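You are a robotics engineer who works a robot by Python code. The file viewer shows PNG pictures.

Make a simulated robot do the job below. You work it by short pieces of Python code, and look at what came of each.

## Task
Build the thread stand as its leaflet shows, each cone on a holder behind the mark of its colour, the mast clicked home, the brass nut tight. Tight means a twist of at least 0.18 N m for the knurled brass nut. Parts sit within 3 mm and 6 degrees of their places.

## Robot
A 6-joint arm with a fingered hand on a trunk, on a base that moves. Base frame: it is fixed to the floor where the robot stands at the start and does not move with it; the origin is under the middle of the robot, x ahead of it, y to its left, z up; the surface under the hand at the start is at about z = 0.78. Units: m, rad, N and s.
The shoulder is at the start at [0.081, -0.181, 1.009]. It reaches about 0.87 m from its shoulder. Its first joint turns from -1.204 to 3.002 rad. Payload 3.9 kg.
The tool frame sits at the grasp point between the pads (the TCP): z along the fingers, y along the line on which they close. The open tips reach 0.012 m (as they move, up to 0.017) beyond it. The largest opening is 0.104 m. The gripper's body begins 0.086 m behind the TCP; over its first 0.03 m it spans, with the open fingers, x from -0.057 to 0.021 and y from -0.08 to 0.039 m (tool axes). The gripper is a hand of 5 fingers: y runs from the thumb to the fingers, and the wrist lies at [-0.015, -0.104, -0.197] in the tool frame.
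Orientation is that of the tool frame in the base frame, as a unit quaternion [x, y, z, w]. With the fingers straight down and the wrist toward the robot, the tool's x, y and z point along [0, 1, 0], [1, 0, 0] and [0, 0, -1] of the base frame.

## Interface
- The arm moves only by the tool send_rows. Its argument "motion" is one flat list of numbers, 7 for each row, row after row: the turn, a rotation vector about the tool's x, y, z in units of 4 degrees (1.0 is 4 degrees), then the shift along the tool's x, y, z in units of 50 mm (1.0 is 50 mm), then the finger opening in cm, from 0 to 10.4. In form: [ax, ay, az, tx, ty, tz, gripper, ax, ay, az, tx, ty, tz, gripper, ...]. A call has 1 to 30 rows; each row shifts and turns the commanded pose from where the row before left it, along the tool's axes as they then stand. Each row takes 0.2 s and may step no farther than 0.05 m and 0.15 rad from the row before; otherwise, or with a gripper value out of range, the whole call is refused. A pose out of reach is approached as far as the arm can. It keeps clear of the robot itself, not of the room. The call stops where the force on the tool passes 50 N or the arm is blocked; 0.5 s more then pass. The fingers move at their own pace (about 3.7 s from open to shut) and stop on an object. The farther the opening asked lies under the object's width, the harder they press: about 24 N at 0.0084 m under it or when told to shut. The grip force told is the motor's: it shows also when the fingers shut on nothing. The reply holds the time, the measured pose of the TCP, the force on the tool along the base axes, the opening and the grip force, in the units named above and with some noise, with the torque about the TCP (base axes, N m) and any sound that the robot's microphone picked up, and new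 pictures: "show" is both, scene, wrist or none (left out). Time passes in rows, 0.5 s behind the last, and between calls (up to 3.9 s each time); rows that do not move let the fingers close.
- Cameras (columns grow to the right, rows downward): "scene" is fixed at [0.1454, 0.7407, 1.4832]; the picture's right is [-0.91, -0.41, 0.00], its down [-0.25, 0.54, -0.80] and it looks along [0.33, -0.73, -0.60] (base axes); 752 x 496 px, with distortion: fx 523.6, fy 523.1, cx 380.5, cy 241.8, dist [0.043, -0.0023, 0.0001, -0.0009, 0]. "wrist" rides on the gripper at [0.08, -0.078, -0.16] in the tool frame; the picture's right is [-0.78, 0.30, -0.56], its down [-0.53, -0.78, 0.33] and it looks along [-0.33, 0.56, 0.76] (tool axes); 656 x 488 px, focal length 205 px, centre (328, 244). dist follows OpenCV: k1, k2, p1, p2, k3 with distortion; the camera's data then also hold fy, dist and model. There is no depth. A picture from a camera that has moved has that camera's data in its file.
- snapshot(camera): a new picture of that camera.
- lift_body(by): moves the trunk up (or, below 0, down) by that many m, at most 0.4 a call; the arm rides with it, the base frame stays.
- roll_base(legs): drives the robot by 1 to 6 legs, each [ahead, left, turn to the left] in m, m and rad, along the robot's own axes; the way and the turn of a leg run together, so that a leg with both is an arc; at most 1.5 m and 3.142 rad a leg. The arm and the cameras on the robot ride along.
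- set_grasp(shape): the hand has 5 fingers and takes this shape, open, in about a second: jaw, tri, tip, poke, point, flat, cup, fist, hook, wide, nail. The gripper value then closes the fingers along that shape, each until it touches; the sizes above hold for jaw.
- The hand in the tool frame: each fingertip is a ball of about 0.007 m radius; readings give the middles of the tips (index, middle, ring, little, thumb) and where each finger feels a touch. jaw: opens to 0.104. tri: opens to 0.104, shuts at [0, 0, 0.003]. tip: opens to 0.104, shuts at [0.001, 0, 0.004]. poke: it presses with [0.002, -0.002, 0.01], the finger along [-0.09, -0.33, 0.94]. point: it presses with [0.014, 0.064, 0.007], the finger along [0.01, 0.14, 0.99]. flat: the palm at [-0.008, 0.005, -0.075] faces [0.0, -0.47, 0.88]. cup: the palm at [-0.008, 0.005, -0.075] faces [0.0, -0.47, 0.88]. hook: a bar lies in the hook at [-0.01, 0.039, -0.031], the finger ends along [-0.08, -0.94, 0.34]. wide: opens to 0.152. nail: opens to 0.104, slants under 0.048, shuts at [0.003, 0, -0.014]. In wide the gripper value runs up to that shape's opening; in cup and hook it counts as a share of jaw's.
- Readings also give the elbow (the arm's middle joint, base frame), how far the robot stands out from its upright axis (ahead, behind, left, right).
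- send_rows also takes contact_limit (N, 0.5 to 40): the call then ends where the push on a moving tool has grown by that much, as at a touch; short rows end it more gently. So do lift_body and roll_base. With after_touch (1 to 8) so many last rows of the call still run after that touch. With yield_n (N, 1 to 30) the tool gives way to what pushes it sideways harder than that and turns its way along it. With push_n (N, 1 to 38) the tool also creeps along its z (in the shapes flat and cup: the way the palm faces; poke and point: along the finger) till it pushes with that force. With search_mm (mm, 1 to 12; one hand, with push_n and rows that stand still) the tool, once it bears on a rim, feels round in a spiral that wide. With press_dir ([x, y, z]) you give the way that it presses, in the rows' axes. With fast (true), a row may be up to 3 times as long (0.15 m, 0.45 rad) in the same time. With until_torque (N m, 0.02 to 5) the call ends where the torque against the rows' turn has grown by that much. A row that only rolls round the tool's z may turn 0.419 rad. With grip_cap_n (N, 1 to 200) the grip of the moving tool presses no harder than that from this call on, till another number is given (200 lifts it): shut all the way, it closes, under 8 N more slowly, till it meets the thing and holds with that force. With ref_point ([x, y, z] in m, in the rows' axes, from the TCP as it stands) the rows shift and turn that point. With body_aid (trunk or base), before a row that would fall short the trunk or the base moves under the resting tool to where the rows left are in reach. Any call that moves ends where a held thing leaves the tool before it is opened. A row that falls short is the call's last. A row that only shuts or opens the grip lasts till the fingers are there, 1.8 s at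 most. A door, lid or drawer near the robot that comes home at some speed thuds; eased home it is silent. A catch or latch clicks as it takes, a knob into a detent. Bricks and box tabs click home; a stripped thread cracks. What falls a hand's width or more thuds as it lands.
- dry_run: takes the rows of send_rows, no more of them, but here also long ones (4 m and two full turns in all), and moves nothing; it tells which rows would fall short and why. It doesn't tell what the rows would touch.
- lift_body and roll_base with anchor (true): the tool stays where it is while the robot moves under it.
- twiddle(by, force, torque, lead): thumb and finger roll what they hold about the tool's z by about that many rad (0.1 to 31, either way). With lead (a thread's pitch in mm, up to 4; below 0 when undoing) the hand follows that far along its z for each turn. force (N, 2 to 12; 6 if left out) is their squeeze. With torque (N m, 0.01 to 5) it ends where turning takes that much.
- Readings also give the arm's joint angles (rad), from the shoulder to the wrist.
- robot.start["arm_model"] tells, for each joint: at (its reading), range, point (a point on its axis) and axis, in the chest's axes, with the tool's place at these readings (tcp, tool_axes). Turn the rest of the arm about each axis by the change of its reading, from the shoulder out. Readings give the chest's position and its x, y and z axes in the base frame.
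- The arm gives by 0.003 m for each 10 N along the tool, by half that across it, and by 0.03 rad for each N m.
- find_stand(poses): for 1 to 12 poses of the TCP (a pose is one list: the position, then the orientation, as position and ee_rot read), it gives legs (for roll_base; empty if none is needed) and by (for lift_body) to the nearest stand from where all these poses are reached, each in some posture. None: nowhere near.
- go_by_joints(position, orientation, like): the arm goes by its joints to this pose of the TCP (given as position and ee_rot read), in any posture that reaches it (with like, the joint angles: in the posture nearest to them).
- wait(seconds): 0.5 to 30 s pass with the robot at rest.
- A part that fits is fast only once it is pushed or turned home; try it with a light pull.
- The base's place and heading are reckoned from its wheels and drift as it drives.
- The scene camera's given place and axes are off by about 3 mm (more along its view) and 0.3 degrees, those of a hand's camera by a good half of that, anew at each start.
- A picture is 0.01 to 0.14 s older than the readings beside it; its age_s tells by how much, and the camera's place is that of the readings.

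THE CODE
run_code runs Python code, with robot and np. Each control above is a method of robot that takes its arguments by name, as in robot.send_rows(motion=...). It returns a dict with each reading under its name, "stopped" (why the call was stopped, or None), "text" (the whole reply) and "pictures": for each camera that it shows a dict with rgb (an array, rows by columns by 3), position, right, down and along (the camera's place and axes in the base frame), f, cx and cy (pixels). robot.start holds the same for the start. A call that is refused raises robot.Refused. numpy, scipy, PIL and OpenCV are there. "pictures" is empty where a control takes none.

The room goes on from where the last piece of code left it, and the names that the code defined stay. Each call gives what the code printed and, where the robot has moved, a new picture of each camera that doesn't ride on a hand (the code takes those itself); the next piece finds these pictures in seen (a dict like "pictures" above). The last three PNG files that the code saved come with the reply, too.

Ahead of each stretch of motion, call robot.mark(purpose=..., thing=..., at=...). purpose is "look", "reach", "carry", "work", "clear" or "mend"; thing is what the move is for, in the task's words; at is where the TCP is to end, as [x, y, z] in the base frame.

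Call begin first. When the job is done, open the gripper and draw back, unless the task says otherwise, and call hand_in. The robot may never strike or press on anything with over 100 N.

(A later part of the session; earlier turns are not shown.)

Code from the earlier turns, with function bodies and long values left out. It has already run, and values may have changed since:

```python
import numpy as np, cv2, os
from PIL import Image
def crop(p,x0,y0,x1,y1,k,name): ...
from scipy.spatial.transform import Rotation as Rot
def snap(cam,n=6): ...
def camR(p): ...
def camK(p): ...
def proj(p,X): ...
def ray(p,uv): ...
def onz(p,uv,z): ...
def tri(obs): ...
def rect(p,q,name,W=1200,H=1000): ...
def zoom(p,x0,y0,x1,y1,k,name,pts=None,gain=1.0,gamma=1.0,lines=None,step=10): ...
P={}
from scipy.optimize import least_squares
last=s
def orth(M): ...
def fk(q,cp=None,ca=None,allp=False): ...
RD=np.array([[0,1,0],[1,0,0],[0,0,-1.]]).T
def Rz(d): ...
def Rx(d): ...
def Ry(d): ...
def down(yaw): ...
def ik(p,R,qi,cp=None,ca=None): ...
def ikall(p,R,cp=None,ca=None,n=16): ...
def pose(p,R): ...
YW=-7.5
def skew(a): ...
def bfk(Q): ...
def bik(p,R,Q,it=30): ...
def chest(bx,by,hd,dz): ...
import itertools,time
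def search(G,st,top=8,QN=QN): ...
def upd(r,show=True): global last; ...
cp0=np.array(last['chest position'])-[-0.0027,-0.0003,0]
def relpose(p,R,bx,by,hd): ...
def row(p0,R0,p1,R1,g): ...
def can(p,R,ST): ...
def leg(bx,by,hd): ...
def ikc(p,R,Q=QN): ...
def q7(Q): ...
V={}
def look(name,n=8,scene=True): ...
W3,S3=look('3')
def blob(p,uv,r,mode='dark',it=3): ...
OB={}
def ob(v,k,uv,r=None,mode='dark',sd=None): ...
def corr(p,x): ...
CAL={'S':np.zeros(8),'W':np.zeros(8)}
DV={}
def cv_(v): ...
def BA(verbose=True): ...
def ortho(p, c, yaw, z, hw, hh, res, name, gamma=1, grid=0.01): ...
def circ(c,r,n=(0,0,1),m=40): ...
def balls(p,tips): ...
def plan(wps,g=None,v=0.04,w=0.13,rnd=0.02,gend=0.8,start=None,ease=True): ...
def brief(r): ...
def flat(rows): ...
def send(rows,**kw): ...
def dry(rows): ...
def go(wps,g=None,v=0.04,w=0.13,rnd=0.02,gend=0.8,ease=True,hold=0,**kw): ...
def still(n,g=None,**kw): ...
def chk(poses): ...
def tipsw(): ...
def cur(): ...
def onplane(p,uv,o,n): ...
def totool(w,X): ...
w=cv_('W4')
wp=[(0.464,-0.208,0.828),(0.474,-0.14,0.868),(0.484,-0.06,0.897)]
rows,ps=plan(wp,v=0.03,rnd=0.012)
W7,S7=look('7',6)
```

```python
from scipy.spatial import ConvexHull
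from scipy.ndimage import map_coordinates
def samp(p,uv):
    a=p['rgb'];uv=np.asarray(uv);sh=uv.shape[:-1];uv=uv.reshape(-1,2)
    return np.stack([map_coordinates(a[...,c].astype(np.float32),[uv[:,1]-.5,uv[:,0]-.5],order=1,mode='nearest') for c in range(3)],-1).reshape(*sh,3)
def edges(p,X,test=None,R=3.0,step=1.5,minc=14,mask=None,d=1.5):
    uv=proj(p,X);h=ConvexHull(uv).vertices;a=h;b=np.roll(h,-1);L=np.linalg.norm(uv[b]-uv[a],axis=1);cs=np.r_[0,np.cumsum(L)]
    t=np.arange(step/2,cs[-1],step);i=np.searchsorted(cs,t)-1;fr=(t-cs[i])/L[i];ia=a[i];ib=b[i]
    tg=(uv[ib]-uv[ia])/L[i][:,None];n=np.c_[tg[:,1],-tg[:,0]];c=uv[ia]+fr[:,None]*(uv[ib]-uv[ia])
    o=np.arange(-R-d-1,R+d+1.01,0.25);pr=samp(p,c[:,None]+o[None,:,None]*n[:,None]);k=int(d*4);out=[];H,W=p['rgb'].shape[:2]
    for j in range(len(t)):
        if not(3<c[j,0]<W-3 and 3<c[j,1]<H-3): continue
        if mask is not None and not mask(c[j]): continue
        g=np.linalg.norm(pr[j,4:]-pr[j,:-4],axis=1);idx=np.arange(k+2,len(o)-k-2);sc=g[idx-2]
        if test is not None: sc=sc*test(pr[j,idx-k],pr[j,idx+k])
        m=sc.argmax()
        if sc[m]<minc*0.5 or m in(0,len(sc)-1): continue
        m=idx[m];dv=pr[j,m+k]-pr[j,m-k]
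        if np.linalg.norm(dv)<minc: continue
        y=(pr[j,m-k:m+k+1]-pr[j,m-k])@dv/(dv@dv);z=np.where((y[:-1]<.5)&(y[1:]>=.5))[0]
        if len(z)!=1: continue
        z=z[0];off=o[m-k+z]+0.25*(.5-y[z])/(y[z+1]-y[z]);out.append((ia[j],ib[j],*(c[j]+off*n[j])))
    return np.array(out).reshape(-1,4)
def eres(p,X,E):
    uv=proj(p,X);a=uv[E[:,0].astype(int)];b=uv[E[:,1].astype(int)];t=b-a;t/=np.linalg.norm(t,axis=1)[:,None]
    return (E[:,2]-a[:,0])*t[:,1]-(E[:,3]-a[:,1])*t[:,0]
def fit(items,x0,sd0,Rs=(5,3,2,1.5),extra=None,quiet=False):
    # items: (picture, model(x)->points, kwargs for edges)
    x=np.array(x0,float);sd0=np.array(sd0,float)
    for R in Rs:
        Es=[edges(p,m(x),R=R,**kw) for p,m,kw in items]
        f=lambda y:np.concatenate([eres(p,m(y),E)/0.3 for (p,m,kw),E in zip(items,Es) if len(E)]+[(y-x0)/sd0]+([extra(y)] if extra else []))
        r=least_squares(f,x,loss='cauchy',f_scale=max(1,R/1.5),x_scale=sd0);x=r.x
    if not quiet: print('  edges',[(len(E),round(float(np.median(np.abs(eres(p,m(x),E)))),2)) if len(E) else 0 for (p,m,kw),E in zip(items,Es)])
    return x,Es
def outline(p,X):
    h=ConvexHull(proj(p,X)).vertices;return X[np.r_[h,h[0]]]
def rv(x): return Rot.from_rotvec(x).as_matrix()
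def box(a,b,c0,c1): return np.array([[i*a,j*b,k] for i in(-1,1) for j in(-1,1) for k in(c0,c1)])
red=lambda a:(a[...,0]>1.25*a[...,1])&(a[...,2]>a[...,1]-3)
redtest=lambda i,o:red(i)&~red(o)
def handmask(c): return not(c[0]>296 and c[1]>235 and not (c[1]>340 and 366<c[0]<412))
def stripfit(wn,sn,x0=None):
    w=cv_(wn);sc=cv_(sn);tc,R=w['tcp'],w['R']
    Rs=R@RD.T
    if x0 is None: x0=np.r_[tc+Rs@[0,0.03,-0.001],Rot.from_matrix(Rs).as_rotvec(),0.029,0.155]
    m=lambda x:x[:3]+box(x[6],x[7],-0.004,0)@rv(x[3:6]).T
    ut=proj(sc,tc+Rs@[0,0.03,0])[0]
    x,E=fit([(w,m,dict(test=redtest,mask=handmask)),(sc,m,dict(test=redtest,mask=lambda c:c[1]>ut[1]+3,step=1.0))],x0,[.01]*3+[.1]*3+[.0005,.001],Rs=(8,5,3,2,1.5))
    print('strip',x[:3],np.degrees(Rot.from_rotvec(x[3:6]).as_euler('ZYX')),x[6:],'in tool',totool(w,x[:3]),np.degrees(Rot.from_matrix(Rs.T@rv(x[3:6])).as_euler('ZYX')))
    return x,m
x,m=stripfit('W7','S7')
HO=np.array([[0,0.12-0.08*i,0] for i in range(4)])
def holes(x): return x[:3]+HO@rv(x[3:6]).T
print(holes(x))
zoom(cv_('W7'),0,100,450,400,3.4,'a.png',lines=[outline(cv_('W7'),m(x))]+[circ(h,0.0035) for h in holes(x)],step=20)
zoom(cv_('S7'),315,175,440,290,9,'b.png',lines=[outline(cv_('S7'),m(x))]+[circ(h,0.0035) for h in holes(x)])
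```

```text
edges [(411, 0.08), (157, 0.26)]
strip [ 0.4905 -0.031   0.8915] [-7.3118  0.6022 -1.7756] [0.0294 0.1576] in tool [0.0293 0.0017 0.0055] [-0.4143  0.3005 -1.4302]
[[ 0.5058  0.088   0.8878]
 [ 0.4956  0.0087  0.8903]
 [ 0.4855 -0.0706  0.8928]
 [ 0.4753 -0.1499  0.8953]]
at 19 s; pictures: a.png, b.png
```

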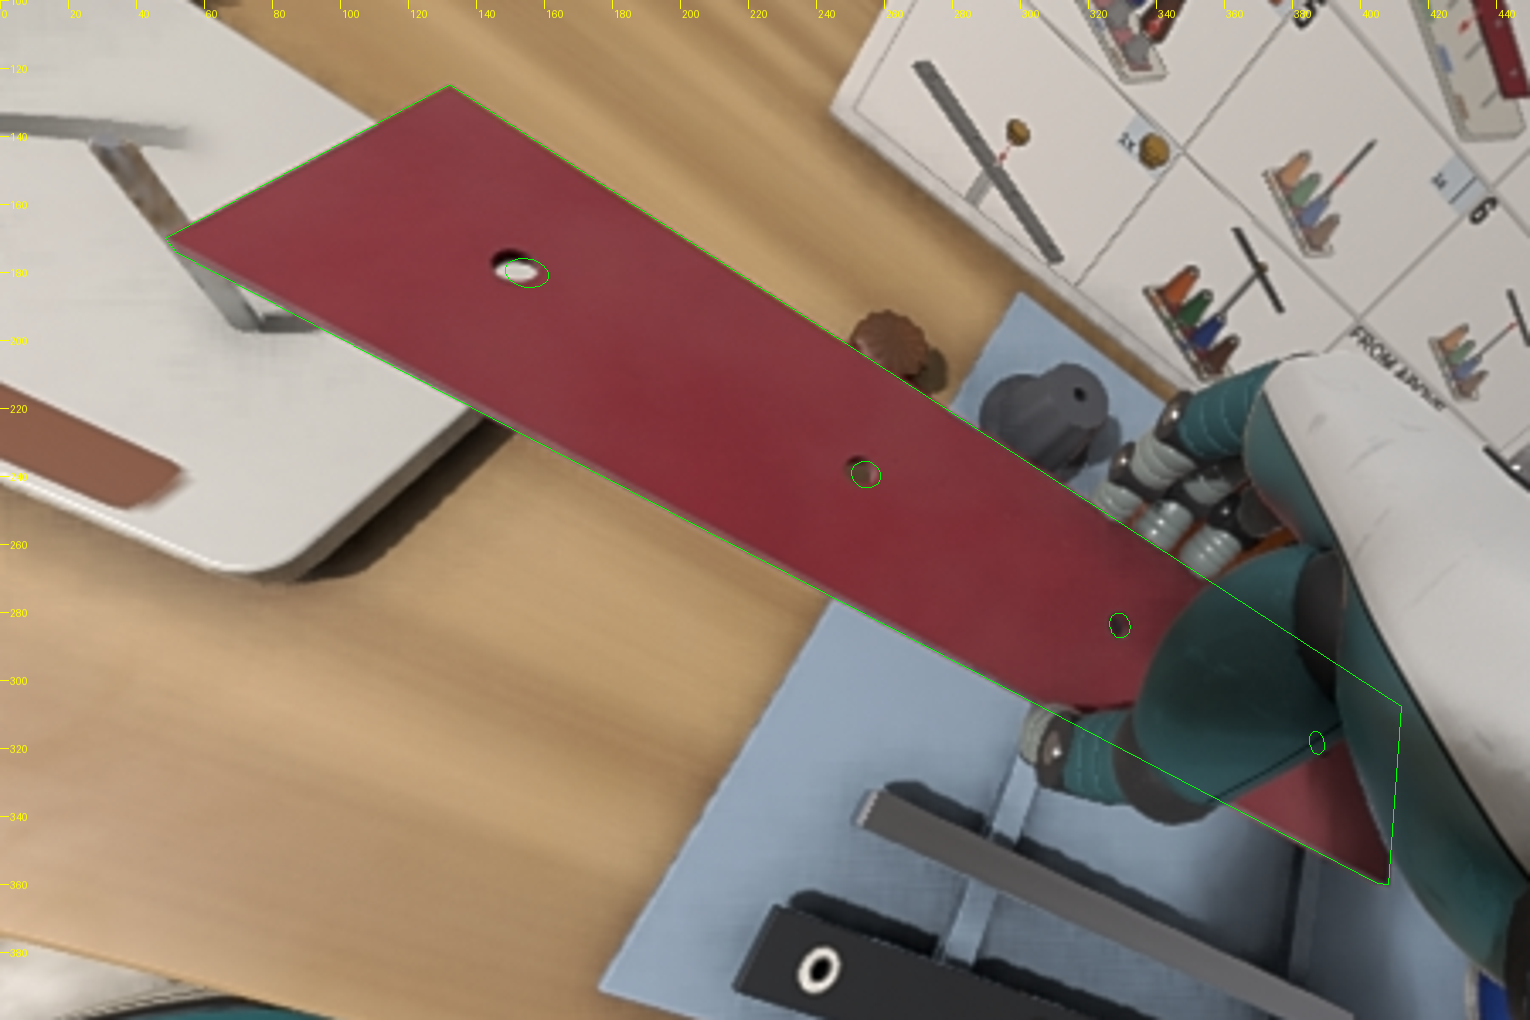

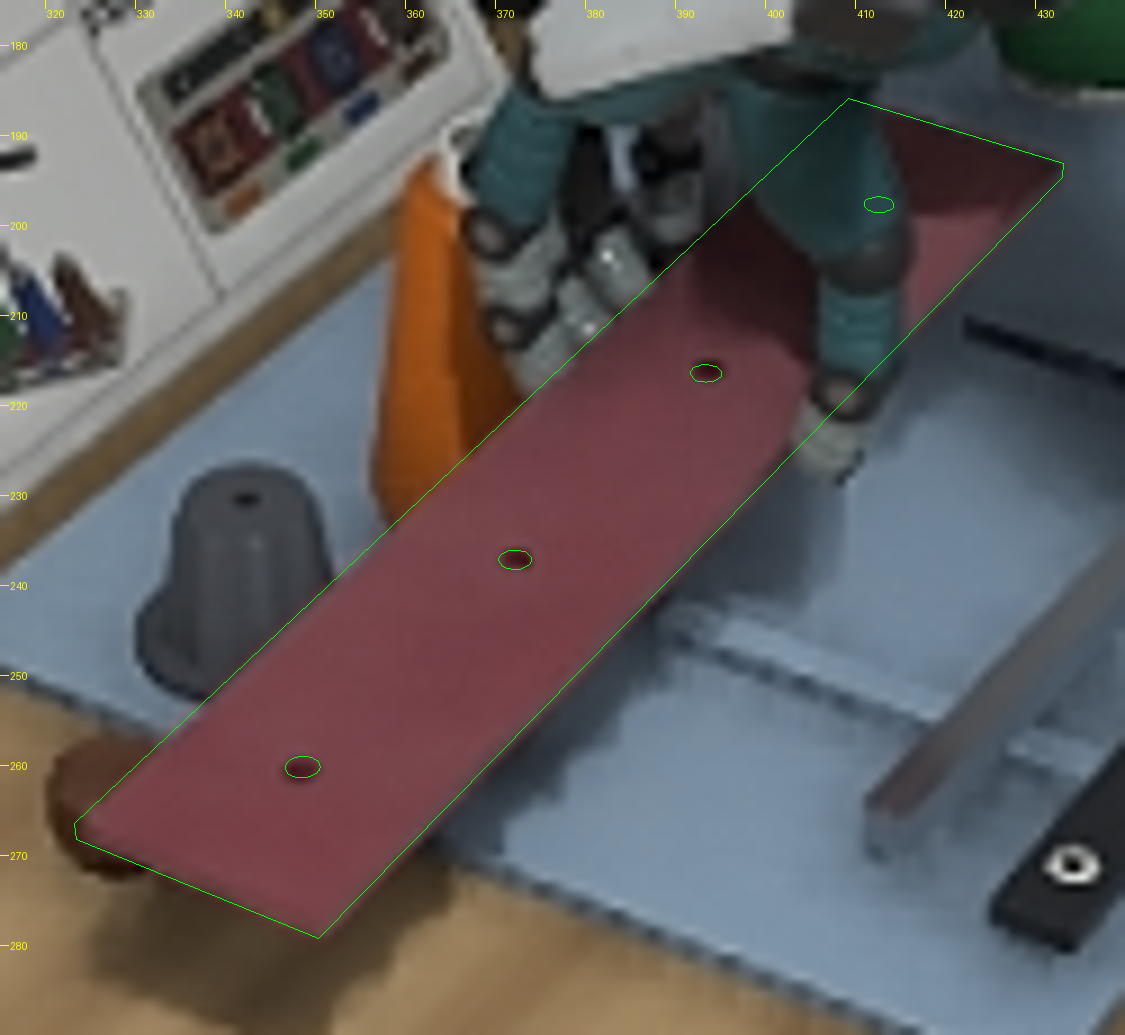

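```python
R1=Rz(-7.8)@rv(x[3:6]).T@cur()[1]
wp=[((0.539,0.247,0.895),R1)]
rows,ps=plan(wp,v=0.035);print(chk(ps),dry(rows))
go(wp,v=0.035)
W8,S8=look('8',8)
zoom(cv_('W8'),0,80,450,430,3.4,'a.png',pts=list(P.values()),step=20)
zoom(cv_('S8'),170,260,390,480,5,'b.png')
```

```text
([0.082, 0.092, 0.103, 0.11, 0.115, 0.118, 0.119, 0.118, 0.115, 0.112, 0.111], array([ 0.41, -0.21,  1.28, -0.62, -1.2 ,  0.79])) would fall short: row 10, 11 (row 10: the arm would meet the robot's body; short by 0.017 m and 0.0 rad; another posture of the arm reaches the last pose; with body_aid the robot looks for a place from which the rows are in reach)
Traceback (most recent call last):
  File "code26", line 5, in <module>
    go(wp,v=0.035)
    ~~^^^^^^^^^^^^
  File "code18", line 37, in go
    if 'row ' in t and 'would fall short: row' in t: raise RuntimeError(t)
                                                     ^^^^^^^^^^^^^^^^^^^^^
RuntimeError: would fall short: row 10, 11 (row 10: the arm would meet the robot's body; short by 0.017 m and 0.0 rad; another posture of the arm reaches the last pose; with body_aid the robot looks for a place from which the rows are in reach)
at 19 s; pictures: scene
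```

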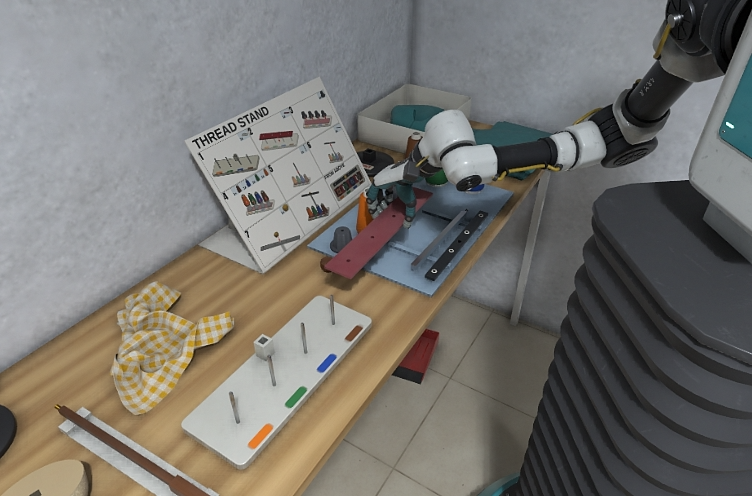

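```python
import re
for tgt,yw in [((0.5,0.35,0.89),-7),((0.6,0.4,0.89),-7),((0.5,0.35,0.81),-7),((0.53,0.45,0.96),50),((0.53,0.45,0.86),50),((0.42,0.35,0.96),30),((0.55,0.4,1.08),0),((0.55,0.45,1.25),0)]:
    rows,ps=plan([(tgt,down(yw))],v=0.025,ease=False);t=dry(rows);mm=re.search(r'short: row (\d+)',t)
    if not mm: print(tgt,t);continue
    i=int(mm.group(1));print(tgt,ps[i-2][0],chk(ps[:i-1])[1],chk(ps[:i])[1][:2],t[t.find('('):][:80])
```

```text
(0.5, 0.35, 0.89) [0.4931 0.1572 0.8934] [ 0.17 -0.12  1.65 -0.51 -1.3   0.65] [ 0.21 -0.17] (row 10: the arm would meet the robot's body; short by 0.004 m and 0.0 rad; anot
(0.6, 0.4, 0.89) [0.594  0.3758 0.8904] [ 1.05 -0.25  0.07 -0.84 -0.84  1.34] [ 1.1  -0.27] (row 19: joint 3 at its end (1 is at the shoulder); short by 0.026 m and 0.0 rad
(0.5, 0.35, 0.81) [0.494  0.1813 0.8459] [ 0.19 -0.15  1.46 -0.58 -1.15  0.75] [ 0.22 -0.19] (row 11: the arm would meet the robot's body; short by 0.016 m and 0.0 rad; anot
(0.53, 0.45, 0.96) [0.513  0.2558 0.9361] [ 0.36 -0.16  1.6  -0.19 -1.31  0.03] [ 0.41 -0.2 ] (row 14: the arm would meet the robot's body; short by 0.011 m and 0.017 rad; no
(0.53, 0.45, 0.86) [0.5151 0.2801 0.8724] [ 0.36 -0.17  1.37 -0.18 -1.1   0.03] [ 0.41 -0.2 ] (row 15: the arm would meet the robot's body; short by 0.02 m and 0.035 rad; ano
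(0.42, 0.35, 0.96) [0.4585 0.1089 0.9231] [ 0.01  0.02  1.99 -0.22 -1.4   0.37] [ 0.04 -0.06] (row 8: the arm would meet the robot's body; short by 0.014 m and 0.017 rad; no 
(0.55, 0.4, 1.08) [0.5209 0.1931 0.9977] [ 0.4  -0.16  1.7  -0.5  -1.54  0.48] [ 0.45 -0.21] (row 12: the arm would meet the robot's body; short by 0.008 m and 0.0 rad; anot
(0.55, 0.45, 1.25) [0.5216 0.2257 1.0948] [ 0.61 -0.25  1.7  -0.6  -1.73  0.4 ] [ 0.66 -0.29] (row 15: the arm would meet the robot's body; short by 0.024 m and 0.0 rad; anot
at 19 s; pictures: scene
```

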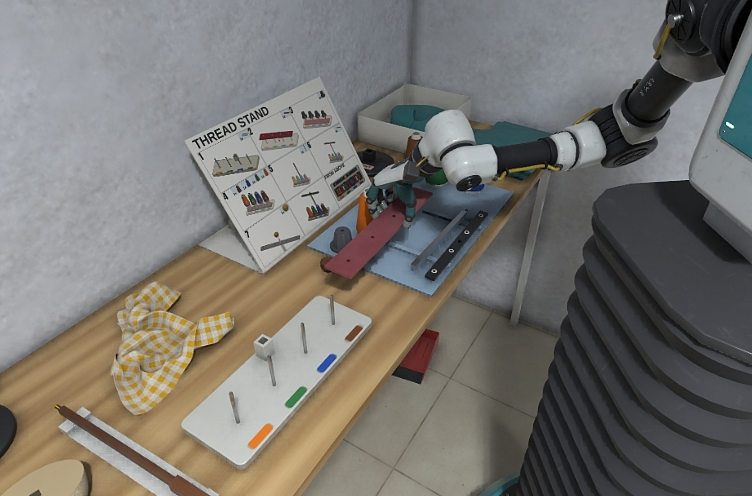

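```python
_bik=bik
def bik(p,R,Q,it=30):
    Q,e,sv,mg=_bik(p,R,Q,it);lim=np.interp(Q[:,0],[-0.3,0.03,0.2,0.4,0.6,1.0],[0.05,-0.03,-0.14,-0.175,-0.25,-0.33])
    return Q,e,sv,np.minimum(mg,2*(Q[:,1]-lim))
G3={'sP':([0.515,0.25,0.81],[YW]),'sPh':([0.515,0.25,0.895],[YW]),'p1':([0.535,0.398,0.835],[0,20,40,60]),'p1h':([0.535,0.398,0.93],[0,20,40,60]),'p2h':([0.525,0.32,0.93],[0,20,40,60]),
'HA':([0.602,-0.065,0.82],[0,15]),'HAh':([0.602,-0.055,0.92],[0,15]),'HB':([0.584,-0.215,0.82],[-10,0]),'HBh':([0.54,-0.2,0.86],[-10,0]),'via':([0.48,-0.13,0.87],[-20,0])}
st=list(itertools.product(np.arange(-0.12,0.05,0.02),np.arange(0.04,0.40,0.02),np.arange(8,48,3),[0]))
search(G3,st,top=5)
G4=dict(G3);G4.update({'HC':([0.574,-0.289,0.82],[-15,0]),'HCh':([0.54,-0.27,0.86],[-15,0])})
search(G4,st,top=5)
G5=dict(G4);G5.update({'HD':([0.592,-0.377,0.82],[-5]),'HDh':([0.56,-0.35,0.86],[-15,0])})
search(G5,st,top=5)
```

```text
['sP', 'sPh', 'p1', 'p1h', 'p2h', 'HA', 'HAh', 'HB', 'HBh', 'via']
[-0.1   0.16 35.    0.  ] [0.29 0.27 0.21 0.33 0.45 0.31 0.34 0.2  0.21 0.2 ] [0, 0, 2, 3, 3, 0, 0, 0, 0, 0]
[-0.1   0.18 32.    0.  ] [0.25 0.23 0.22 0.33 0.45 0.29 0.35 0.18 0.23 0.25] [0, 0, 2, 3, 3, 0, 0, 0, 0, 0]
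[-0.08  0.22 29.    0.  ] [0.21 0.19 0.27 0.33 0.48 0.29 0.34 0.16 0.22 0.21] [0, 0, 3, 3, 3, 0, 0, 0, 0, 0]
[-0.12  0.16 38.    0.  ] [0.37 0.44 0.16 0.36 0.49 0.27 0.31 0.17 0.19 0.16] [0, 0, 2, 2, 2, 0, 0, 0, 0, 0]
[-0.1   0.18 35.    0.  ] [0.33 0.33 0.27 0.37 0.47 0.29 0.32 0.18 0.19 0.16] [0, 0, 2, 3, 3, 0, 0, 0, 0, 0]
['sP', 'sPh', 'p1', 'p1h', 'p2h', 'HA', 'HAh', 'HB', 'HBh', 'via', 'HC', 'HCh']
[-0.08  0.18 32.    0.  ] [0.18 0.15 0.26 0.32 0.46 0.32 0.35 0.21 0.21 0.2  0.14 0.17] [0, 0, 2, 3, 3, 0, 0, 0, 0, 0, 0, 0]
[-0.1   0.16 35.    0.  ] [0.29 0.27 0.21 0.33 0.45 0.31 0.34 0.2  0.21 0.2  0.14 0.17] [0, 0, 2, 3, 3, 0, 0, 0, 0, 0, 0, 0]
[-0.08  0.16 35.    0.  ] [0.21 0.19 0.29 0.35 0.48 0.33 0.32 0.22 0.18 0.15 0.16 0.13] [0, 0, 2, 3, 3, 0, 0, 0, 0, 0, 0, 0]
[-0.08  0.14 35.    0.  ] [0.17 0.13 0.23 0.32 0.44 0.35 0.35 0.24 0.2  0.21 0.18 0.15] [0, 0, 2, 3, 3, 0, 0, 0, 0, 0, 0, 0]
[-0.1   0.16 32.    0.  ] [0.22 0.18 0.13 0.3  0.43 0.31 0.37 0.21 0.26 0.28 0.13 0.2 ] [0, 0, 2, 3, 3, 0, 0, 0, 0, 0, 0, 0]
['sP', 'sPh', 'p1', 'p1h', 'p2h', 'HA', 'HAh', 'HB', 'HBh', 'via', 'HC', 'HCh', 'HD', 'HDh']
[-0.06  0.08 38.    0.  ] [0.07 0.01 0.12 0.26 0.36 0.41 0.36 0.29 0.18 0.24 0.22 0.04 0.11 0.07] [0, 0, 2, 3, 3, 0, 0, 0, 0, 0, 0, 0, 0, 0]
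[-0.08  0.08 41.    0.  ] [ 0.23  0.19  0.06  0.3   0.45  0.38  0.33  0.26  0.14  0.19  0.2  -0.    0.09  0.07] [0, 0, 2, 3, 3, 0, 0, 0, 0, 0, 0, 1, 0, 0]
[-0.06  0.1  38.    0.  ] [ 0.09  0.04  0.22  0.29  0.4   0.39  0.33  0.26  0.13  0.19  0.2  -0.    0.1   0.07] [0, 0, 2, 3, 3, 0, 0, 0, 0, 0, 0, 1, 0, 0]
[-0.08  0.1  41.    0.  ] [ 0.25  0.22  0.19  0.34  0.48  0.36  0.3   0.24  0.09  0.13  0.18 -0.    0.    0.07] [0, 0, 2, 3, 3, 0, 0, 0, 0, 0, 0, 0, 0, 0]
[-0.08  0.1  38.    0.  ] [ 0.18  0.14  0.11  0.31  0.42  0.37  0.35  0.26  0.19  0.22  0.2   0.11 -0.    0.11] [0, 0, 2, 3, 3, 0, 0, 0, 0, 0, 0, 0, 0, 0]
at 19 s; pictures: none, as the robot has not moved
```

```python
def basepose():
    C=np.array(last['chest axes']);h=np.arctan2(-C[1][0],C[1][1]);b=np.array(last['chest position'])-Rz(np.degrees(h))@cp0;return b[0],b[1],h
def leg(bx,by,hd):
    x,y,h=basepose();th=np.radians(hd)-h
    d=(Rz(-np.degrees(h))@[bx-x,by-y,0])[:2]
    M=np.eye(2) if abs(th)<1e-4 else np.array([[np.sin(th),-(1-np.cos(th))],[1-np.cos(th),np.sin(th)]])/th
    a=np.linalg.solve(M,d);return [float(a[0]),float(a[1]),float(th)]
brief(upd(robot.roll_base(legs=[leg(-0.09,0.155,35.5)]),False));print(basepose())
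wp=[((0.539,0.247,0.895),R1)]
rows,ps=plan(wp,v=0.035);print(chk(ps),dry(rows))
go(wp,v=0.035)
W8,S8=look('8',8)
zoom(cv_('W8'),0,80,450,430,3.4,'a.png',pts=list(P.values()),step=20)
zoom(cv_('S8'),170,260,390,480,5,'b.png')
```

```text
time_s: 20.6 | position: [0.4541, 0.0163, 0.8989] | force: [0.4, -0.1, -0.3] | moment: [-0.02, 0.0, -0.01] | finger_gap: 0.0513 | finger_force: 14.1 | fingertips: [[0.0056, 0.0337, 0.0044], [-0.0112, 0.0335, 0.0045], [-0.0275, 0.0339, -0.0007], [-0.0416, 0.0294, -0.0117], [-0.0002, -0.0333, 0.0032]] | touch: [[0.006, 0.0303, 0.0033], [-0.011, 0.0294, 0.0048], [-0.0279, 0.029, -0.0002], -, [-0.0005, -0.0286, 0.0021]] | joint angles: [-0.298, 0.653, 0.0, 1.984, 0.093, -1.223, 0.988]
   yaw -2.11 z [-0.0043 -0.0042 -1.    ] stopped None
(np.float64(-0.0942044995074385), np.float64(0.15615364776589388), np.float64(0.619958866040525))
([0.082, 0.094, 0.106, 0.115, 0.119, 0.121, 0.119, 0.116, 0.115], array([ 0.43, -0.  ,  1.28, -0.44, -1.22,  0.81])) every row is in reach
time_s: 23.6 | position: [0.5418, 0.2458, 0.8929] | force: [0.1, 0.0, 1.1] | moment: [-0.04, -0.06, 0.04] | finger_gap: 0.0513 | finger_force: 14.3 | fingertips: [[0.0056, 0.0337, 0.0044], [-0.0112, 0.0335, 0.0045], [-0.0275, 0.0339, -0.0007], [-0.0416, 0.0294, -0.0117], [-0.0002, -0.0333, 0.0032]] | touch: [[0.0041, 0.0306, 0.0042], [-0.011, 0.0286, 0.0041], [-0.0281, 0.0283, -0.0002], -, [-0.0007, -0.0288, 0.0026]] | joint angles: [0.421, -0.003, 0.0, 1.302, -0.438, -1.225, 0.801] | joints allow a turn about the tool's z of: [1.222, -2.094]
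   yaw -7.22 z [ 0.0102  0.0277 -0.9996] stopped None
at 24 s; pictures: scene, a.png, b.png
```

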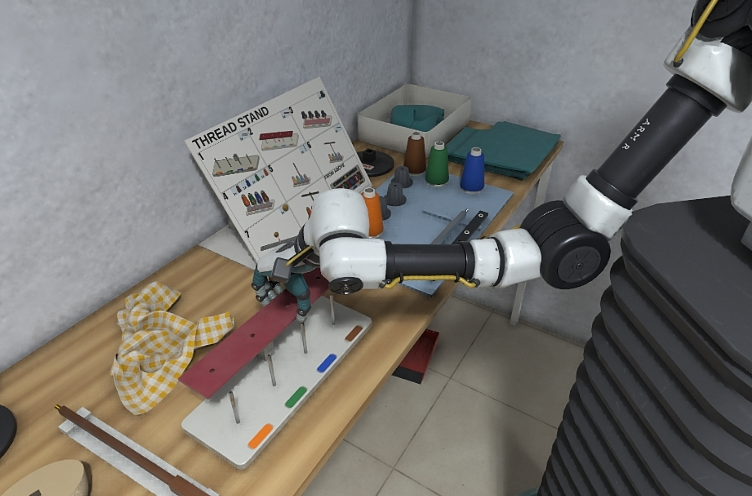

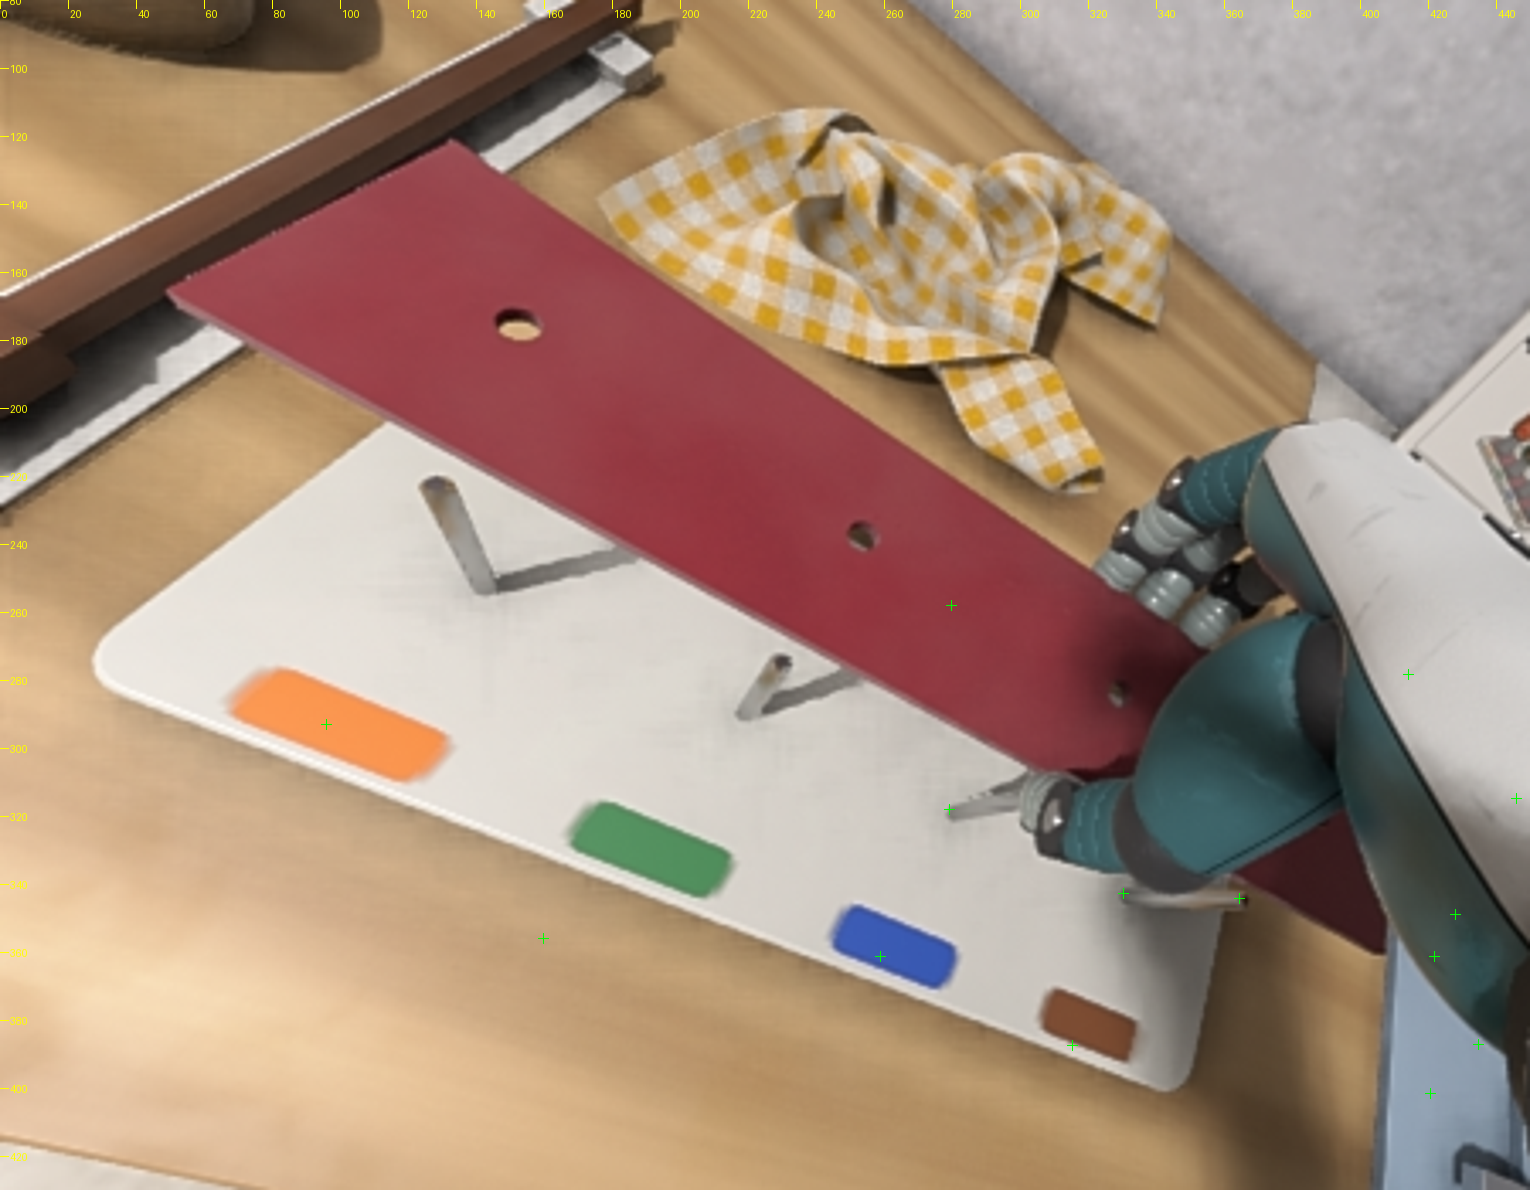

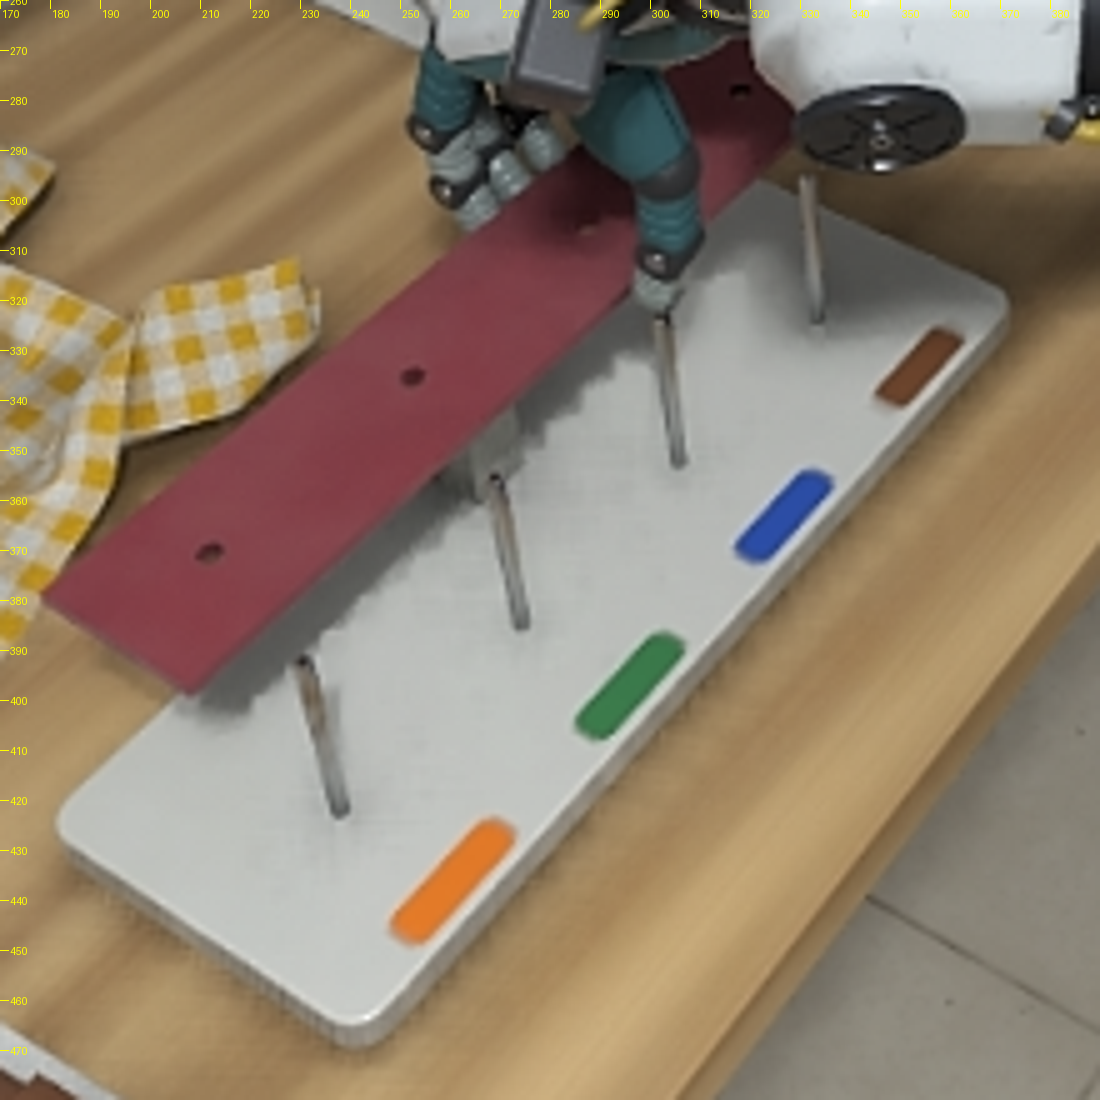

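```python
for k in('mo','mg','mb','mr'): P.pop(k,None)
def tiles(items,name,half=14,k=14,cols=4,gamma=1.0):
    T=int(2*half*k);im=Image.new('RGB',(T*min(cols,len(items)),T*(-(-len(items)//cols))))
    for i,it in enumerate(items):
        p,(u,v)=it[:2];zoom(p,int(u)-half,int(v)-half,int(u)+half,int(v)+half,k,'/tmp/t.bmp',step=5,lines=it[2] if len(it)>2 else None,gamma=gamma);im.paste(Image.open('/tmp/t.bmp'),(T*(i%cols),T*(i//cols)))
    im.save(name)
tiles([(W8,uv) for uv in[(152,175),(253,237),(329,284),(128,224),(141,250),(224,282),(285,316),(360,344),(333,342)]]+[(W7,(34,145)),(W7,(72,193)),(W3,(82,220))],'a.png')
tiles([(S8,uv) for uv in[(212,370),(252,335),(287,306),(318,278),(231,394),(269,357),(302,324),(331,296)]],'b.png',half=10,k=20)
```

```text
at 24 s; pictures: a.png, b.png
```

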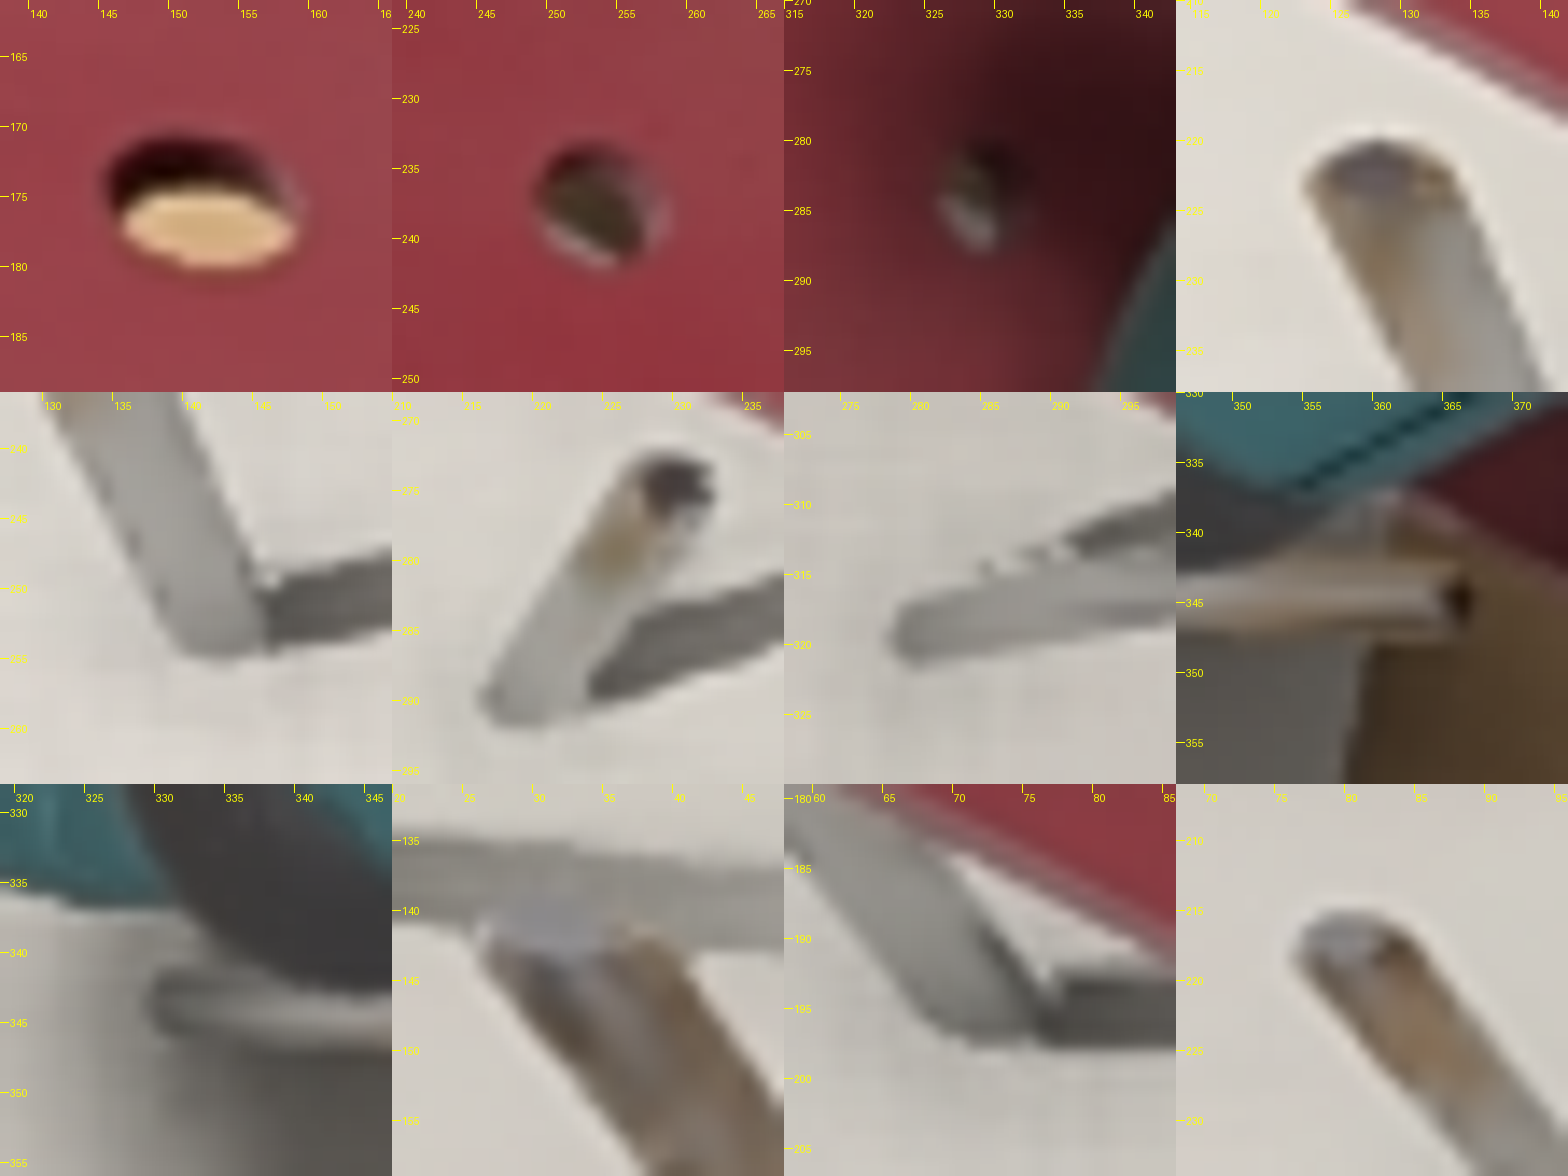

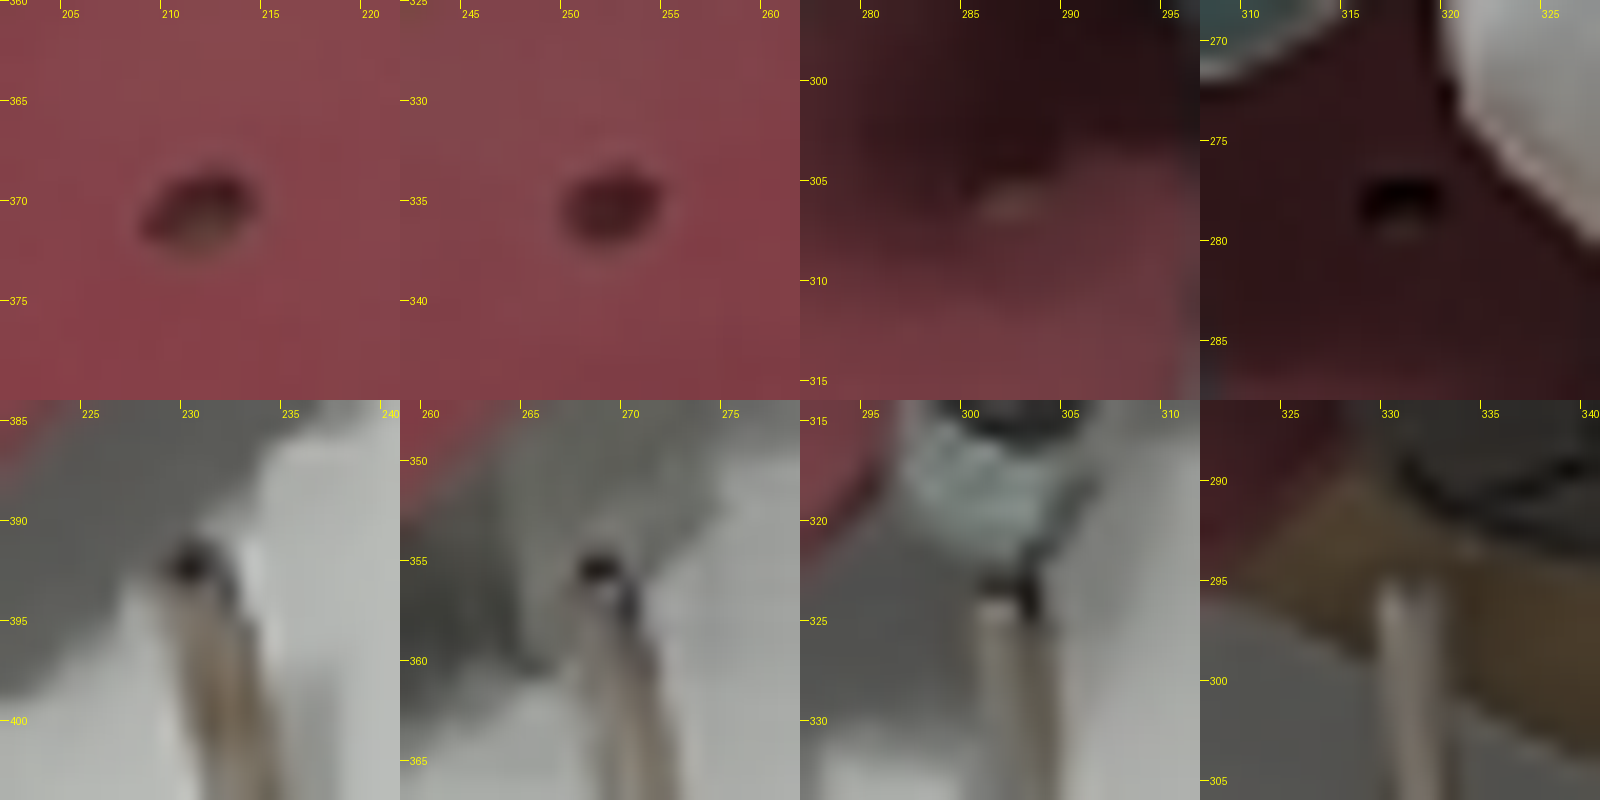

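```python
for k,uv in dict(a1=(152.1,175.4),a2=(253.5,237.6),a3=(329.1,284.0),p1t=(128.2,222.4),p1b=(142.4,252.4),p2t=(229.6,274.6),p2b=(219,289.4),p3b=(280.4,319.2),p4t=(365.7,344.8),p4b=(331,343.8)).items(): ob('W8',k,uv,sd=0.25)
ob('W7','p4t',(31,140.8));ob('W7','p4b',(72.4,195));ob('W3','p4t',(79.7,216.8),sd=0.25)
for k,uv in dict(a1=(211.9,370.6),a2=(252.5,335.4),a3=(287.4,305.2),a4=(318,278.4),p1t=(230.6,392.2),p2t=(268.9,355.4),p3t=(302.2,323),p4t=(331.4,294.7)).items(): ob('S0',k,uv,sd=0.2)
for k,uv,r in[('e1',(241,385),9),('e2',(305,406.5),8),('e3',(355.7,423.5),7)]: ob('W7',k,uv,r,'bright',sd=0.2)
ob('W7','HA',(317.3,216),4);ob('W7','m1',(175.5,390.5));ob('W7','m2',(299.5,185))
for k,uv,r in[('e2',(164,373.7),16),('e3',(288,412.3),13)]: ob('W5',k,uv,r,'bright',sd=0.3)
ob('W5','HB',(361,176.5),4)
for k,uv in dict(h1=(150.8,172.8),h2=(254.7,236.8),h3=(329.8,283.3),c1=(130.3,116.8),c2=(43.7,162)).items(): ob('W5',k,uv)
for k in list(OB):
    if k[1] in('h1','h2','h3','h4'): OB[k]=(OB[k][0],0.3)
def cons(X):
    r=[]
    def line(ks,sd):
        A=np.array([X[k] for k in ks]);d=(A[3]-A[0])/3;r.extend((A[1]-A[0]-d)/sd);r.extend((A[2]-A[0]-2*d)/sd);return np.linalg.norm(d)
    ds=[line(ks,1e-4) for ks in(['h1','h2','h3','h4'],['e1','e2','e3','e4'],['p1b','p2b','p3b','p4b'])]
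    r.extend([(ds[0]-ds[1])/3e-5,(ds[0]-ds[2])/3e-5,(ds[0]-0.08)/1e-4])
    for a,b in(('h1','h4'),('e1','e4'),('p1b','p4b'),('p1t','p4t'),('p1t','p2t'),('HA','HB'),('HA','HC'),('HA','HD'),('or','br'),('or','gr'),('or','bl'),('m1','m2'),('h1','c1'),('h1','c2')): r.append((X[a][2]-X[b][2])/1e-4)
    for i in'124': r.extend((X['p%st'%i]-X['p%sb'%i])[:2]/1e-4)
    r.extend((X['a1']+X['a3']-2*X['a2'])/1e-4);r.append((np.linalg.norm(X['a1']-X['a3'])-2*ds[0])/1e-4)
    r.append((X['h3'][2]-0.799)/0.0012)
    return np.array(r)
def BA(verbose=True):
    ks=sorted({k for v,k in OB if sum(1 for vv,kk in OB if kk==k)>=2});vs=sorted({v for v,k in OB});ws=[v for v in vs if v[0]=='W']
    X0=np.array([tri([(cv_(v),OB[(v,kk)][0]) for v,kk in OB if kk==k])[0] for k in ks])
    byv={v:[k for k in ks if (v,k) in OB] for v in vs}
    sS=np.array([.003,.003,.005,.005,.005,.005,.5,.001]);sW=np.array([.0017,.0017,.0028,.003,.003,.003,.3,.0005]);sV=np.array([.0004]*3+[.0015]*3)
    def f(x,det=False):
        r=[x[:8]/sS,x[8:16]/sW];X=x[16+6*len(ws):].reshape(-1,3);D={};r.append(cons(dict(zip(ks,X))))
        for v in vs:
            if not byv[v]: continue
            q=corr(V[v],x[:8] if v[0]=='S' else x[8:16])
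            if v[0]=='W':
                d=x[16+6*ws.index(v):][:6];q=corr(q,np.r_[d,0,0]);r.append(d/sV)
            e=proj(q,X[[ks.index(k) for k in byv[v]]])-np.array([OB[(v,k)][0] for k in byv[v]])
            for k,ee in zip(byv[v],e): D[(v,k)]=ee
            r.append((e/np.array([OB[(v,k)][1] for k in byv[v]])[:,None]).ravel())
        return D if det else np.concatenate(r)
    r=least_squares(f,np.r_[CAL['S'],CAL['W'],np.zeros(6*len(ws)),X0.ravel()],x_scale='jac',max_nfev=15)
    x=r.x;CAL['S']=x[:8];CAL['W']=x[8:16]
    for i,v in enumerate(ws): DV[v]=x[16+6*i:][:6]
    sd=np.sqrt(np.diag(np.linalg.pinv(r.jac.T@r.jac)));X=x[16+6*len(ws):].reshape(-1,3);SX=sd[16+6*len(ws):].reshape(-1,3)
    for k,a in zip(ks,X): P[k]=a
    print('cost',r.cost,len(r.fun)-len(x),'S',CAL['S'],'W',CAL['W'],'sdW',sd[8:16])
    print('big',{k:np.round(e,1) for k,e in f(x,True).items() if np.abs(e).max()>2.5*OB[k][1]})
    if verbose:
        for k,a,b in zip(ks,X,SX):
            if verbose is True or k in verbose: print(k,a,np.round(b*1000,1))
BA()
for v,d in DV.items(): print(v,d)
yawof=lambda d:np.degrees(np.arctan2(-d[0],d[1]))
print(yawof(P['p1b']-P['p4b']),yawof(P['a1']-P['a3']))
x,m=stripfit('W8','S8');print(holes(x))
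```

```text
cost 59.127341682608936 211 S [-0.0025  0.0005  0.0002  0.0006 -0.0013 -0.0038  0.0791 -0.0004] W [ 0.0006  0.0004  0.0004 -0.0023  0.001  -0.0011  0.1158 -0.0003] sdW [0.0012 0.0012 0.0013 0.0012 0.001  0.001  0.1711 0.0005]
big {}
HA [ 0.6046 -0.0644  0.8279] [1.4 1.4 1.1]
HB [ 0.5861 -0.2131  0.8279] [1.4 1.4 1.1]
HC [ 0.5763 -0.2876  0.8279] [1.5 1.4 1.1]
HD [ 0.5932 -0.3741  0.8279] [1.5 1.4 1.1]
a1 [0.565  0.3954 0.8936] [1.4 1.4 1.1]
a2 [0.5538 0.3162 0.8928] [1.4 1.4 1.1]
a3 [0.5425 0.2371 0.8921] [1.4 1.4 1.1]
bl [ 0.4176 -0.4236  0.8963] [1.6 1.6 1.2]
br [ 0.5866 -0.4463  0.8963] [1.8 1.7 1.2]
c1 [ 0.5175 -0.0283  0.7989] [1.4 1.4 1. ]
c2 [ 0.4602 -0.0212  0.7989] [1.4 1.4 1. ]
c3 [ 0.4215 -0.3308  0.797 ] [1.5 1.6 1.4]
c4 [ 0.4782 -0.3357  0.7984] [1.5 1.7 1.5]
e1 [ 0.386  -0.0474  0.8022] [1.4 1.3 1. ]
e2 [ 0.3761 -0.1268  0.8022] [1.4 1.3 1.1]
e3 [ 0.3661 -0.2061  0.8022] [1.4 1.3 1.1]
e4 [ 0.3563 -0.2855  0.8022] [1.4 1.3 1.1]
gr [ 0.5122 -0.4179  0.8963] [1.7 1.7 1.2]
h1 [ 0.4843 -0.0594  0.7989] [1.4 1.4 1. ]
h2 [ 0.4743 -0.1387  0.7989] [1.4 1.4 1. ]
h3 [ 0.4643 -0.218   0.7989] [1.4 1.4 1. ]
h4 [ 0.4543 -0.2974  0.7989] [1.4 1.4 1. ]
m1 [0.3721 0.0049 0.7848] [1.4 1.4 1.2]
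m2 [ 0.6782 -0.0325  0.7848] [1.5 1.4 1.2]
nut [ 0.5396 -0.0421  0.8019] [1.4 1.4 1.2]
or [ 0.5746 -0.1376  0.8963] [1.5 1.4 1.2]
p1b [0.5368 0.3985 0.7948] [1.4 1.4 1.1]
p1t [0.5368 0.3984 0.8645] [1.4 1.4 1.1]
p2b [0.5262 0.3192 0.7948] [1.4 1.4 1.1]
p2t [0.5263 0.3192 0.8645] [1.4 1.4 1.1]
p3b [0.5157 0.2399 0.7948] [1.4 1.4 1.1]
p4b [0.5051 0.1607 0.7948] [1.4 1.4 1.1]
p4t [0.5051 0.1607 0.8645] [1.4 1.4 1.1]
sock [0.5745 0.2731 0.8299] [1.4 1.4 1.2]
sq [ 0.3712 -0.167   0.8018] [1.4 1.4 1.1]
W0 [-0.0007 -0.0004 -0.0002  0.0004 -0.001   0.0006]
W1 [-0.0001 -0.0002 -0.0001  0.0014 -0.0012  0.0019]
W2 [ 0.0002  0.0001 -0.     -0.0007  0.0016 -0.0005]
W3 [ 0.0004  0.0002 -0.0005 -0.0019 -0.0002  0.0001]
W4 [ 0.0003 -0.0004  0.0002  0.0008  0.0011 -0.0007]
W5 [-0.0001  0.0004  0.0011  0.0002  0.0001 -0.0013]
W7 [ 0.0002  0.0005  0.     -0.0016  0.0001 -0.0007]
W8 [-0.0001 -0.0003 -0.0006  0.0008 -0.0003  0.0004]
-7.588763546863538 -8.077710854552215
  edges [(407, 0.08), (239, 0.15)]
strip [0.5486 0.2746 0.8914] [-7.8471 -0.2423  0.8919] [0.0292 0.157 ] in tool [0.0294 0.0031 0.0024] [-0.627   0.1229 -0.7605]
[[0.565  0.3935 0.8933]
 [0.5541 0.3142 0.892 ]
 [0.5432 0.235  0.8908]
 [0.5322 0.1558 0.8895]]
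at 24 s; pictures: none, as the robot has not moved
```

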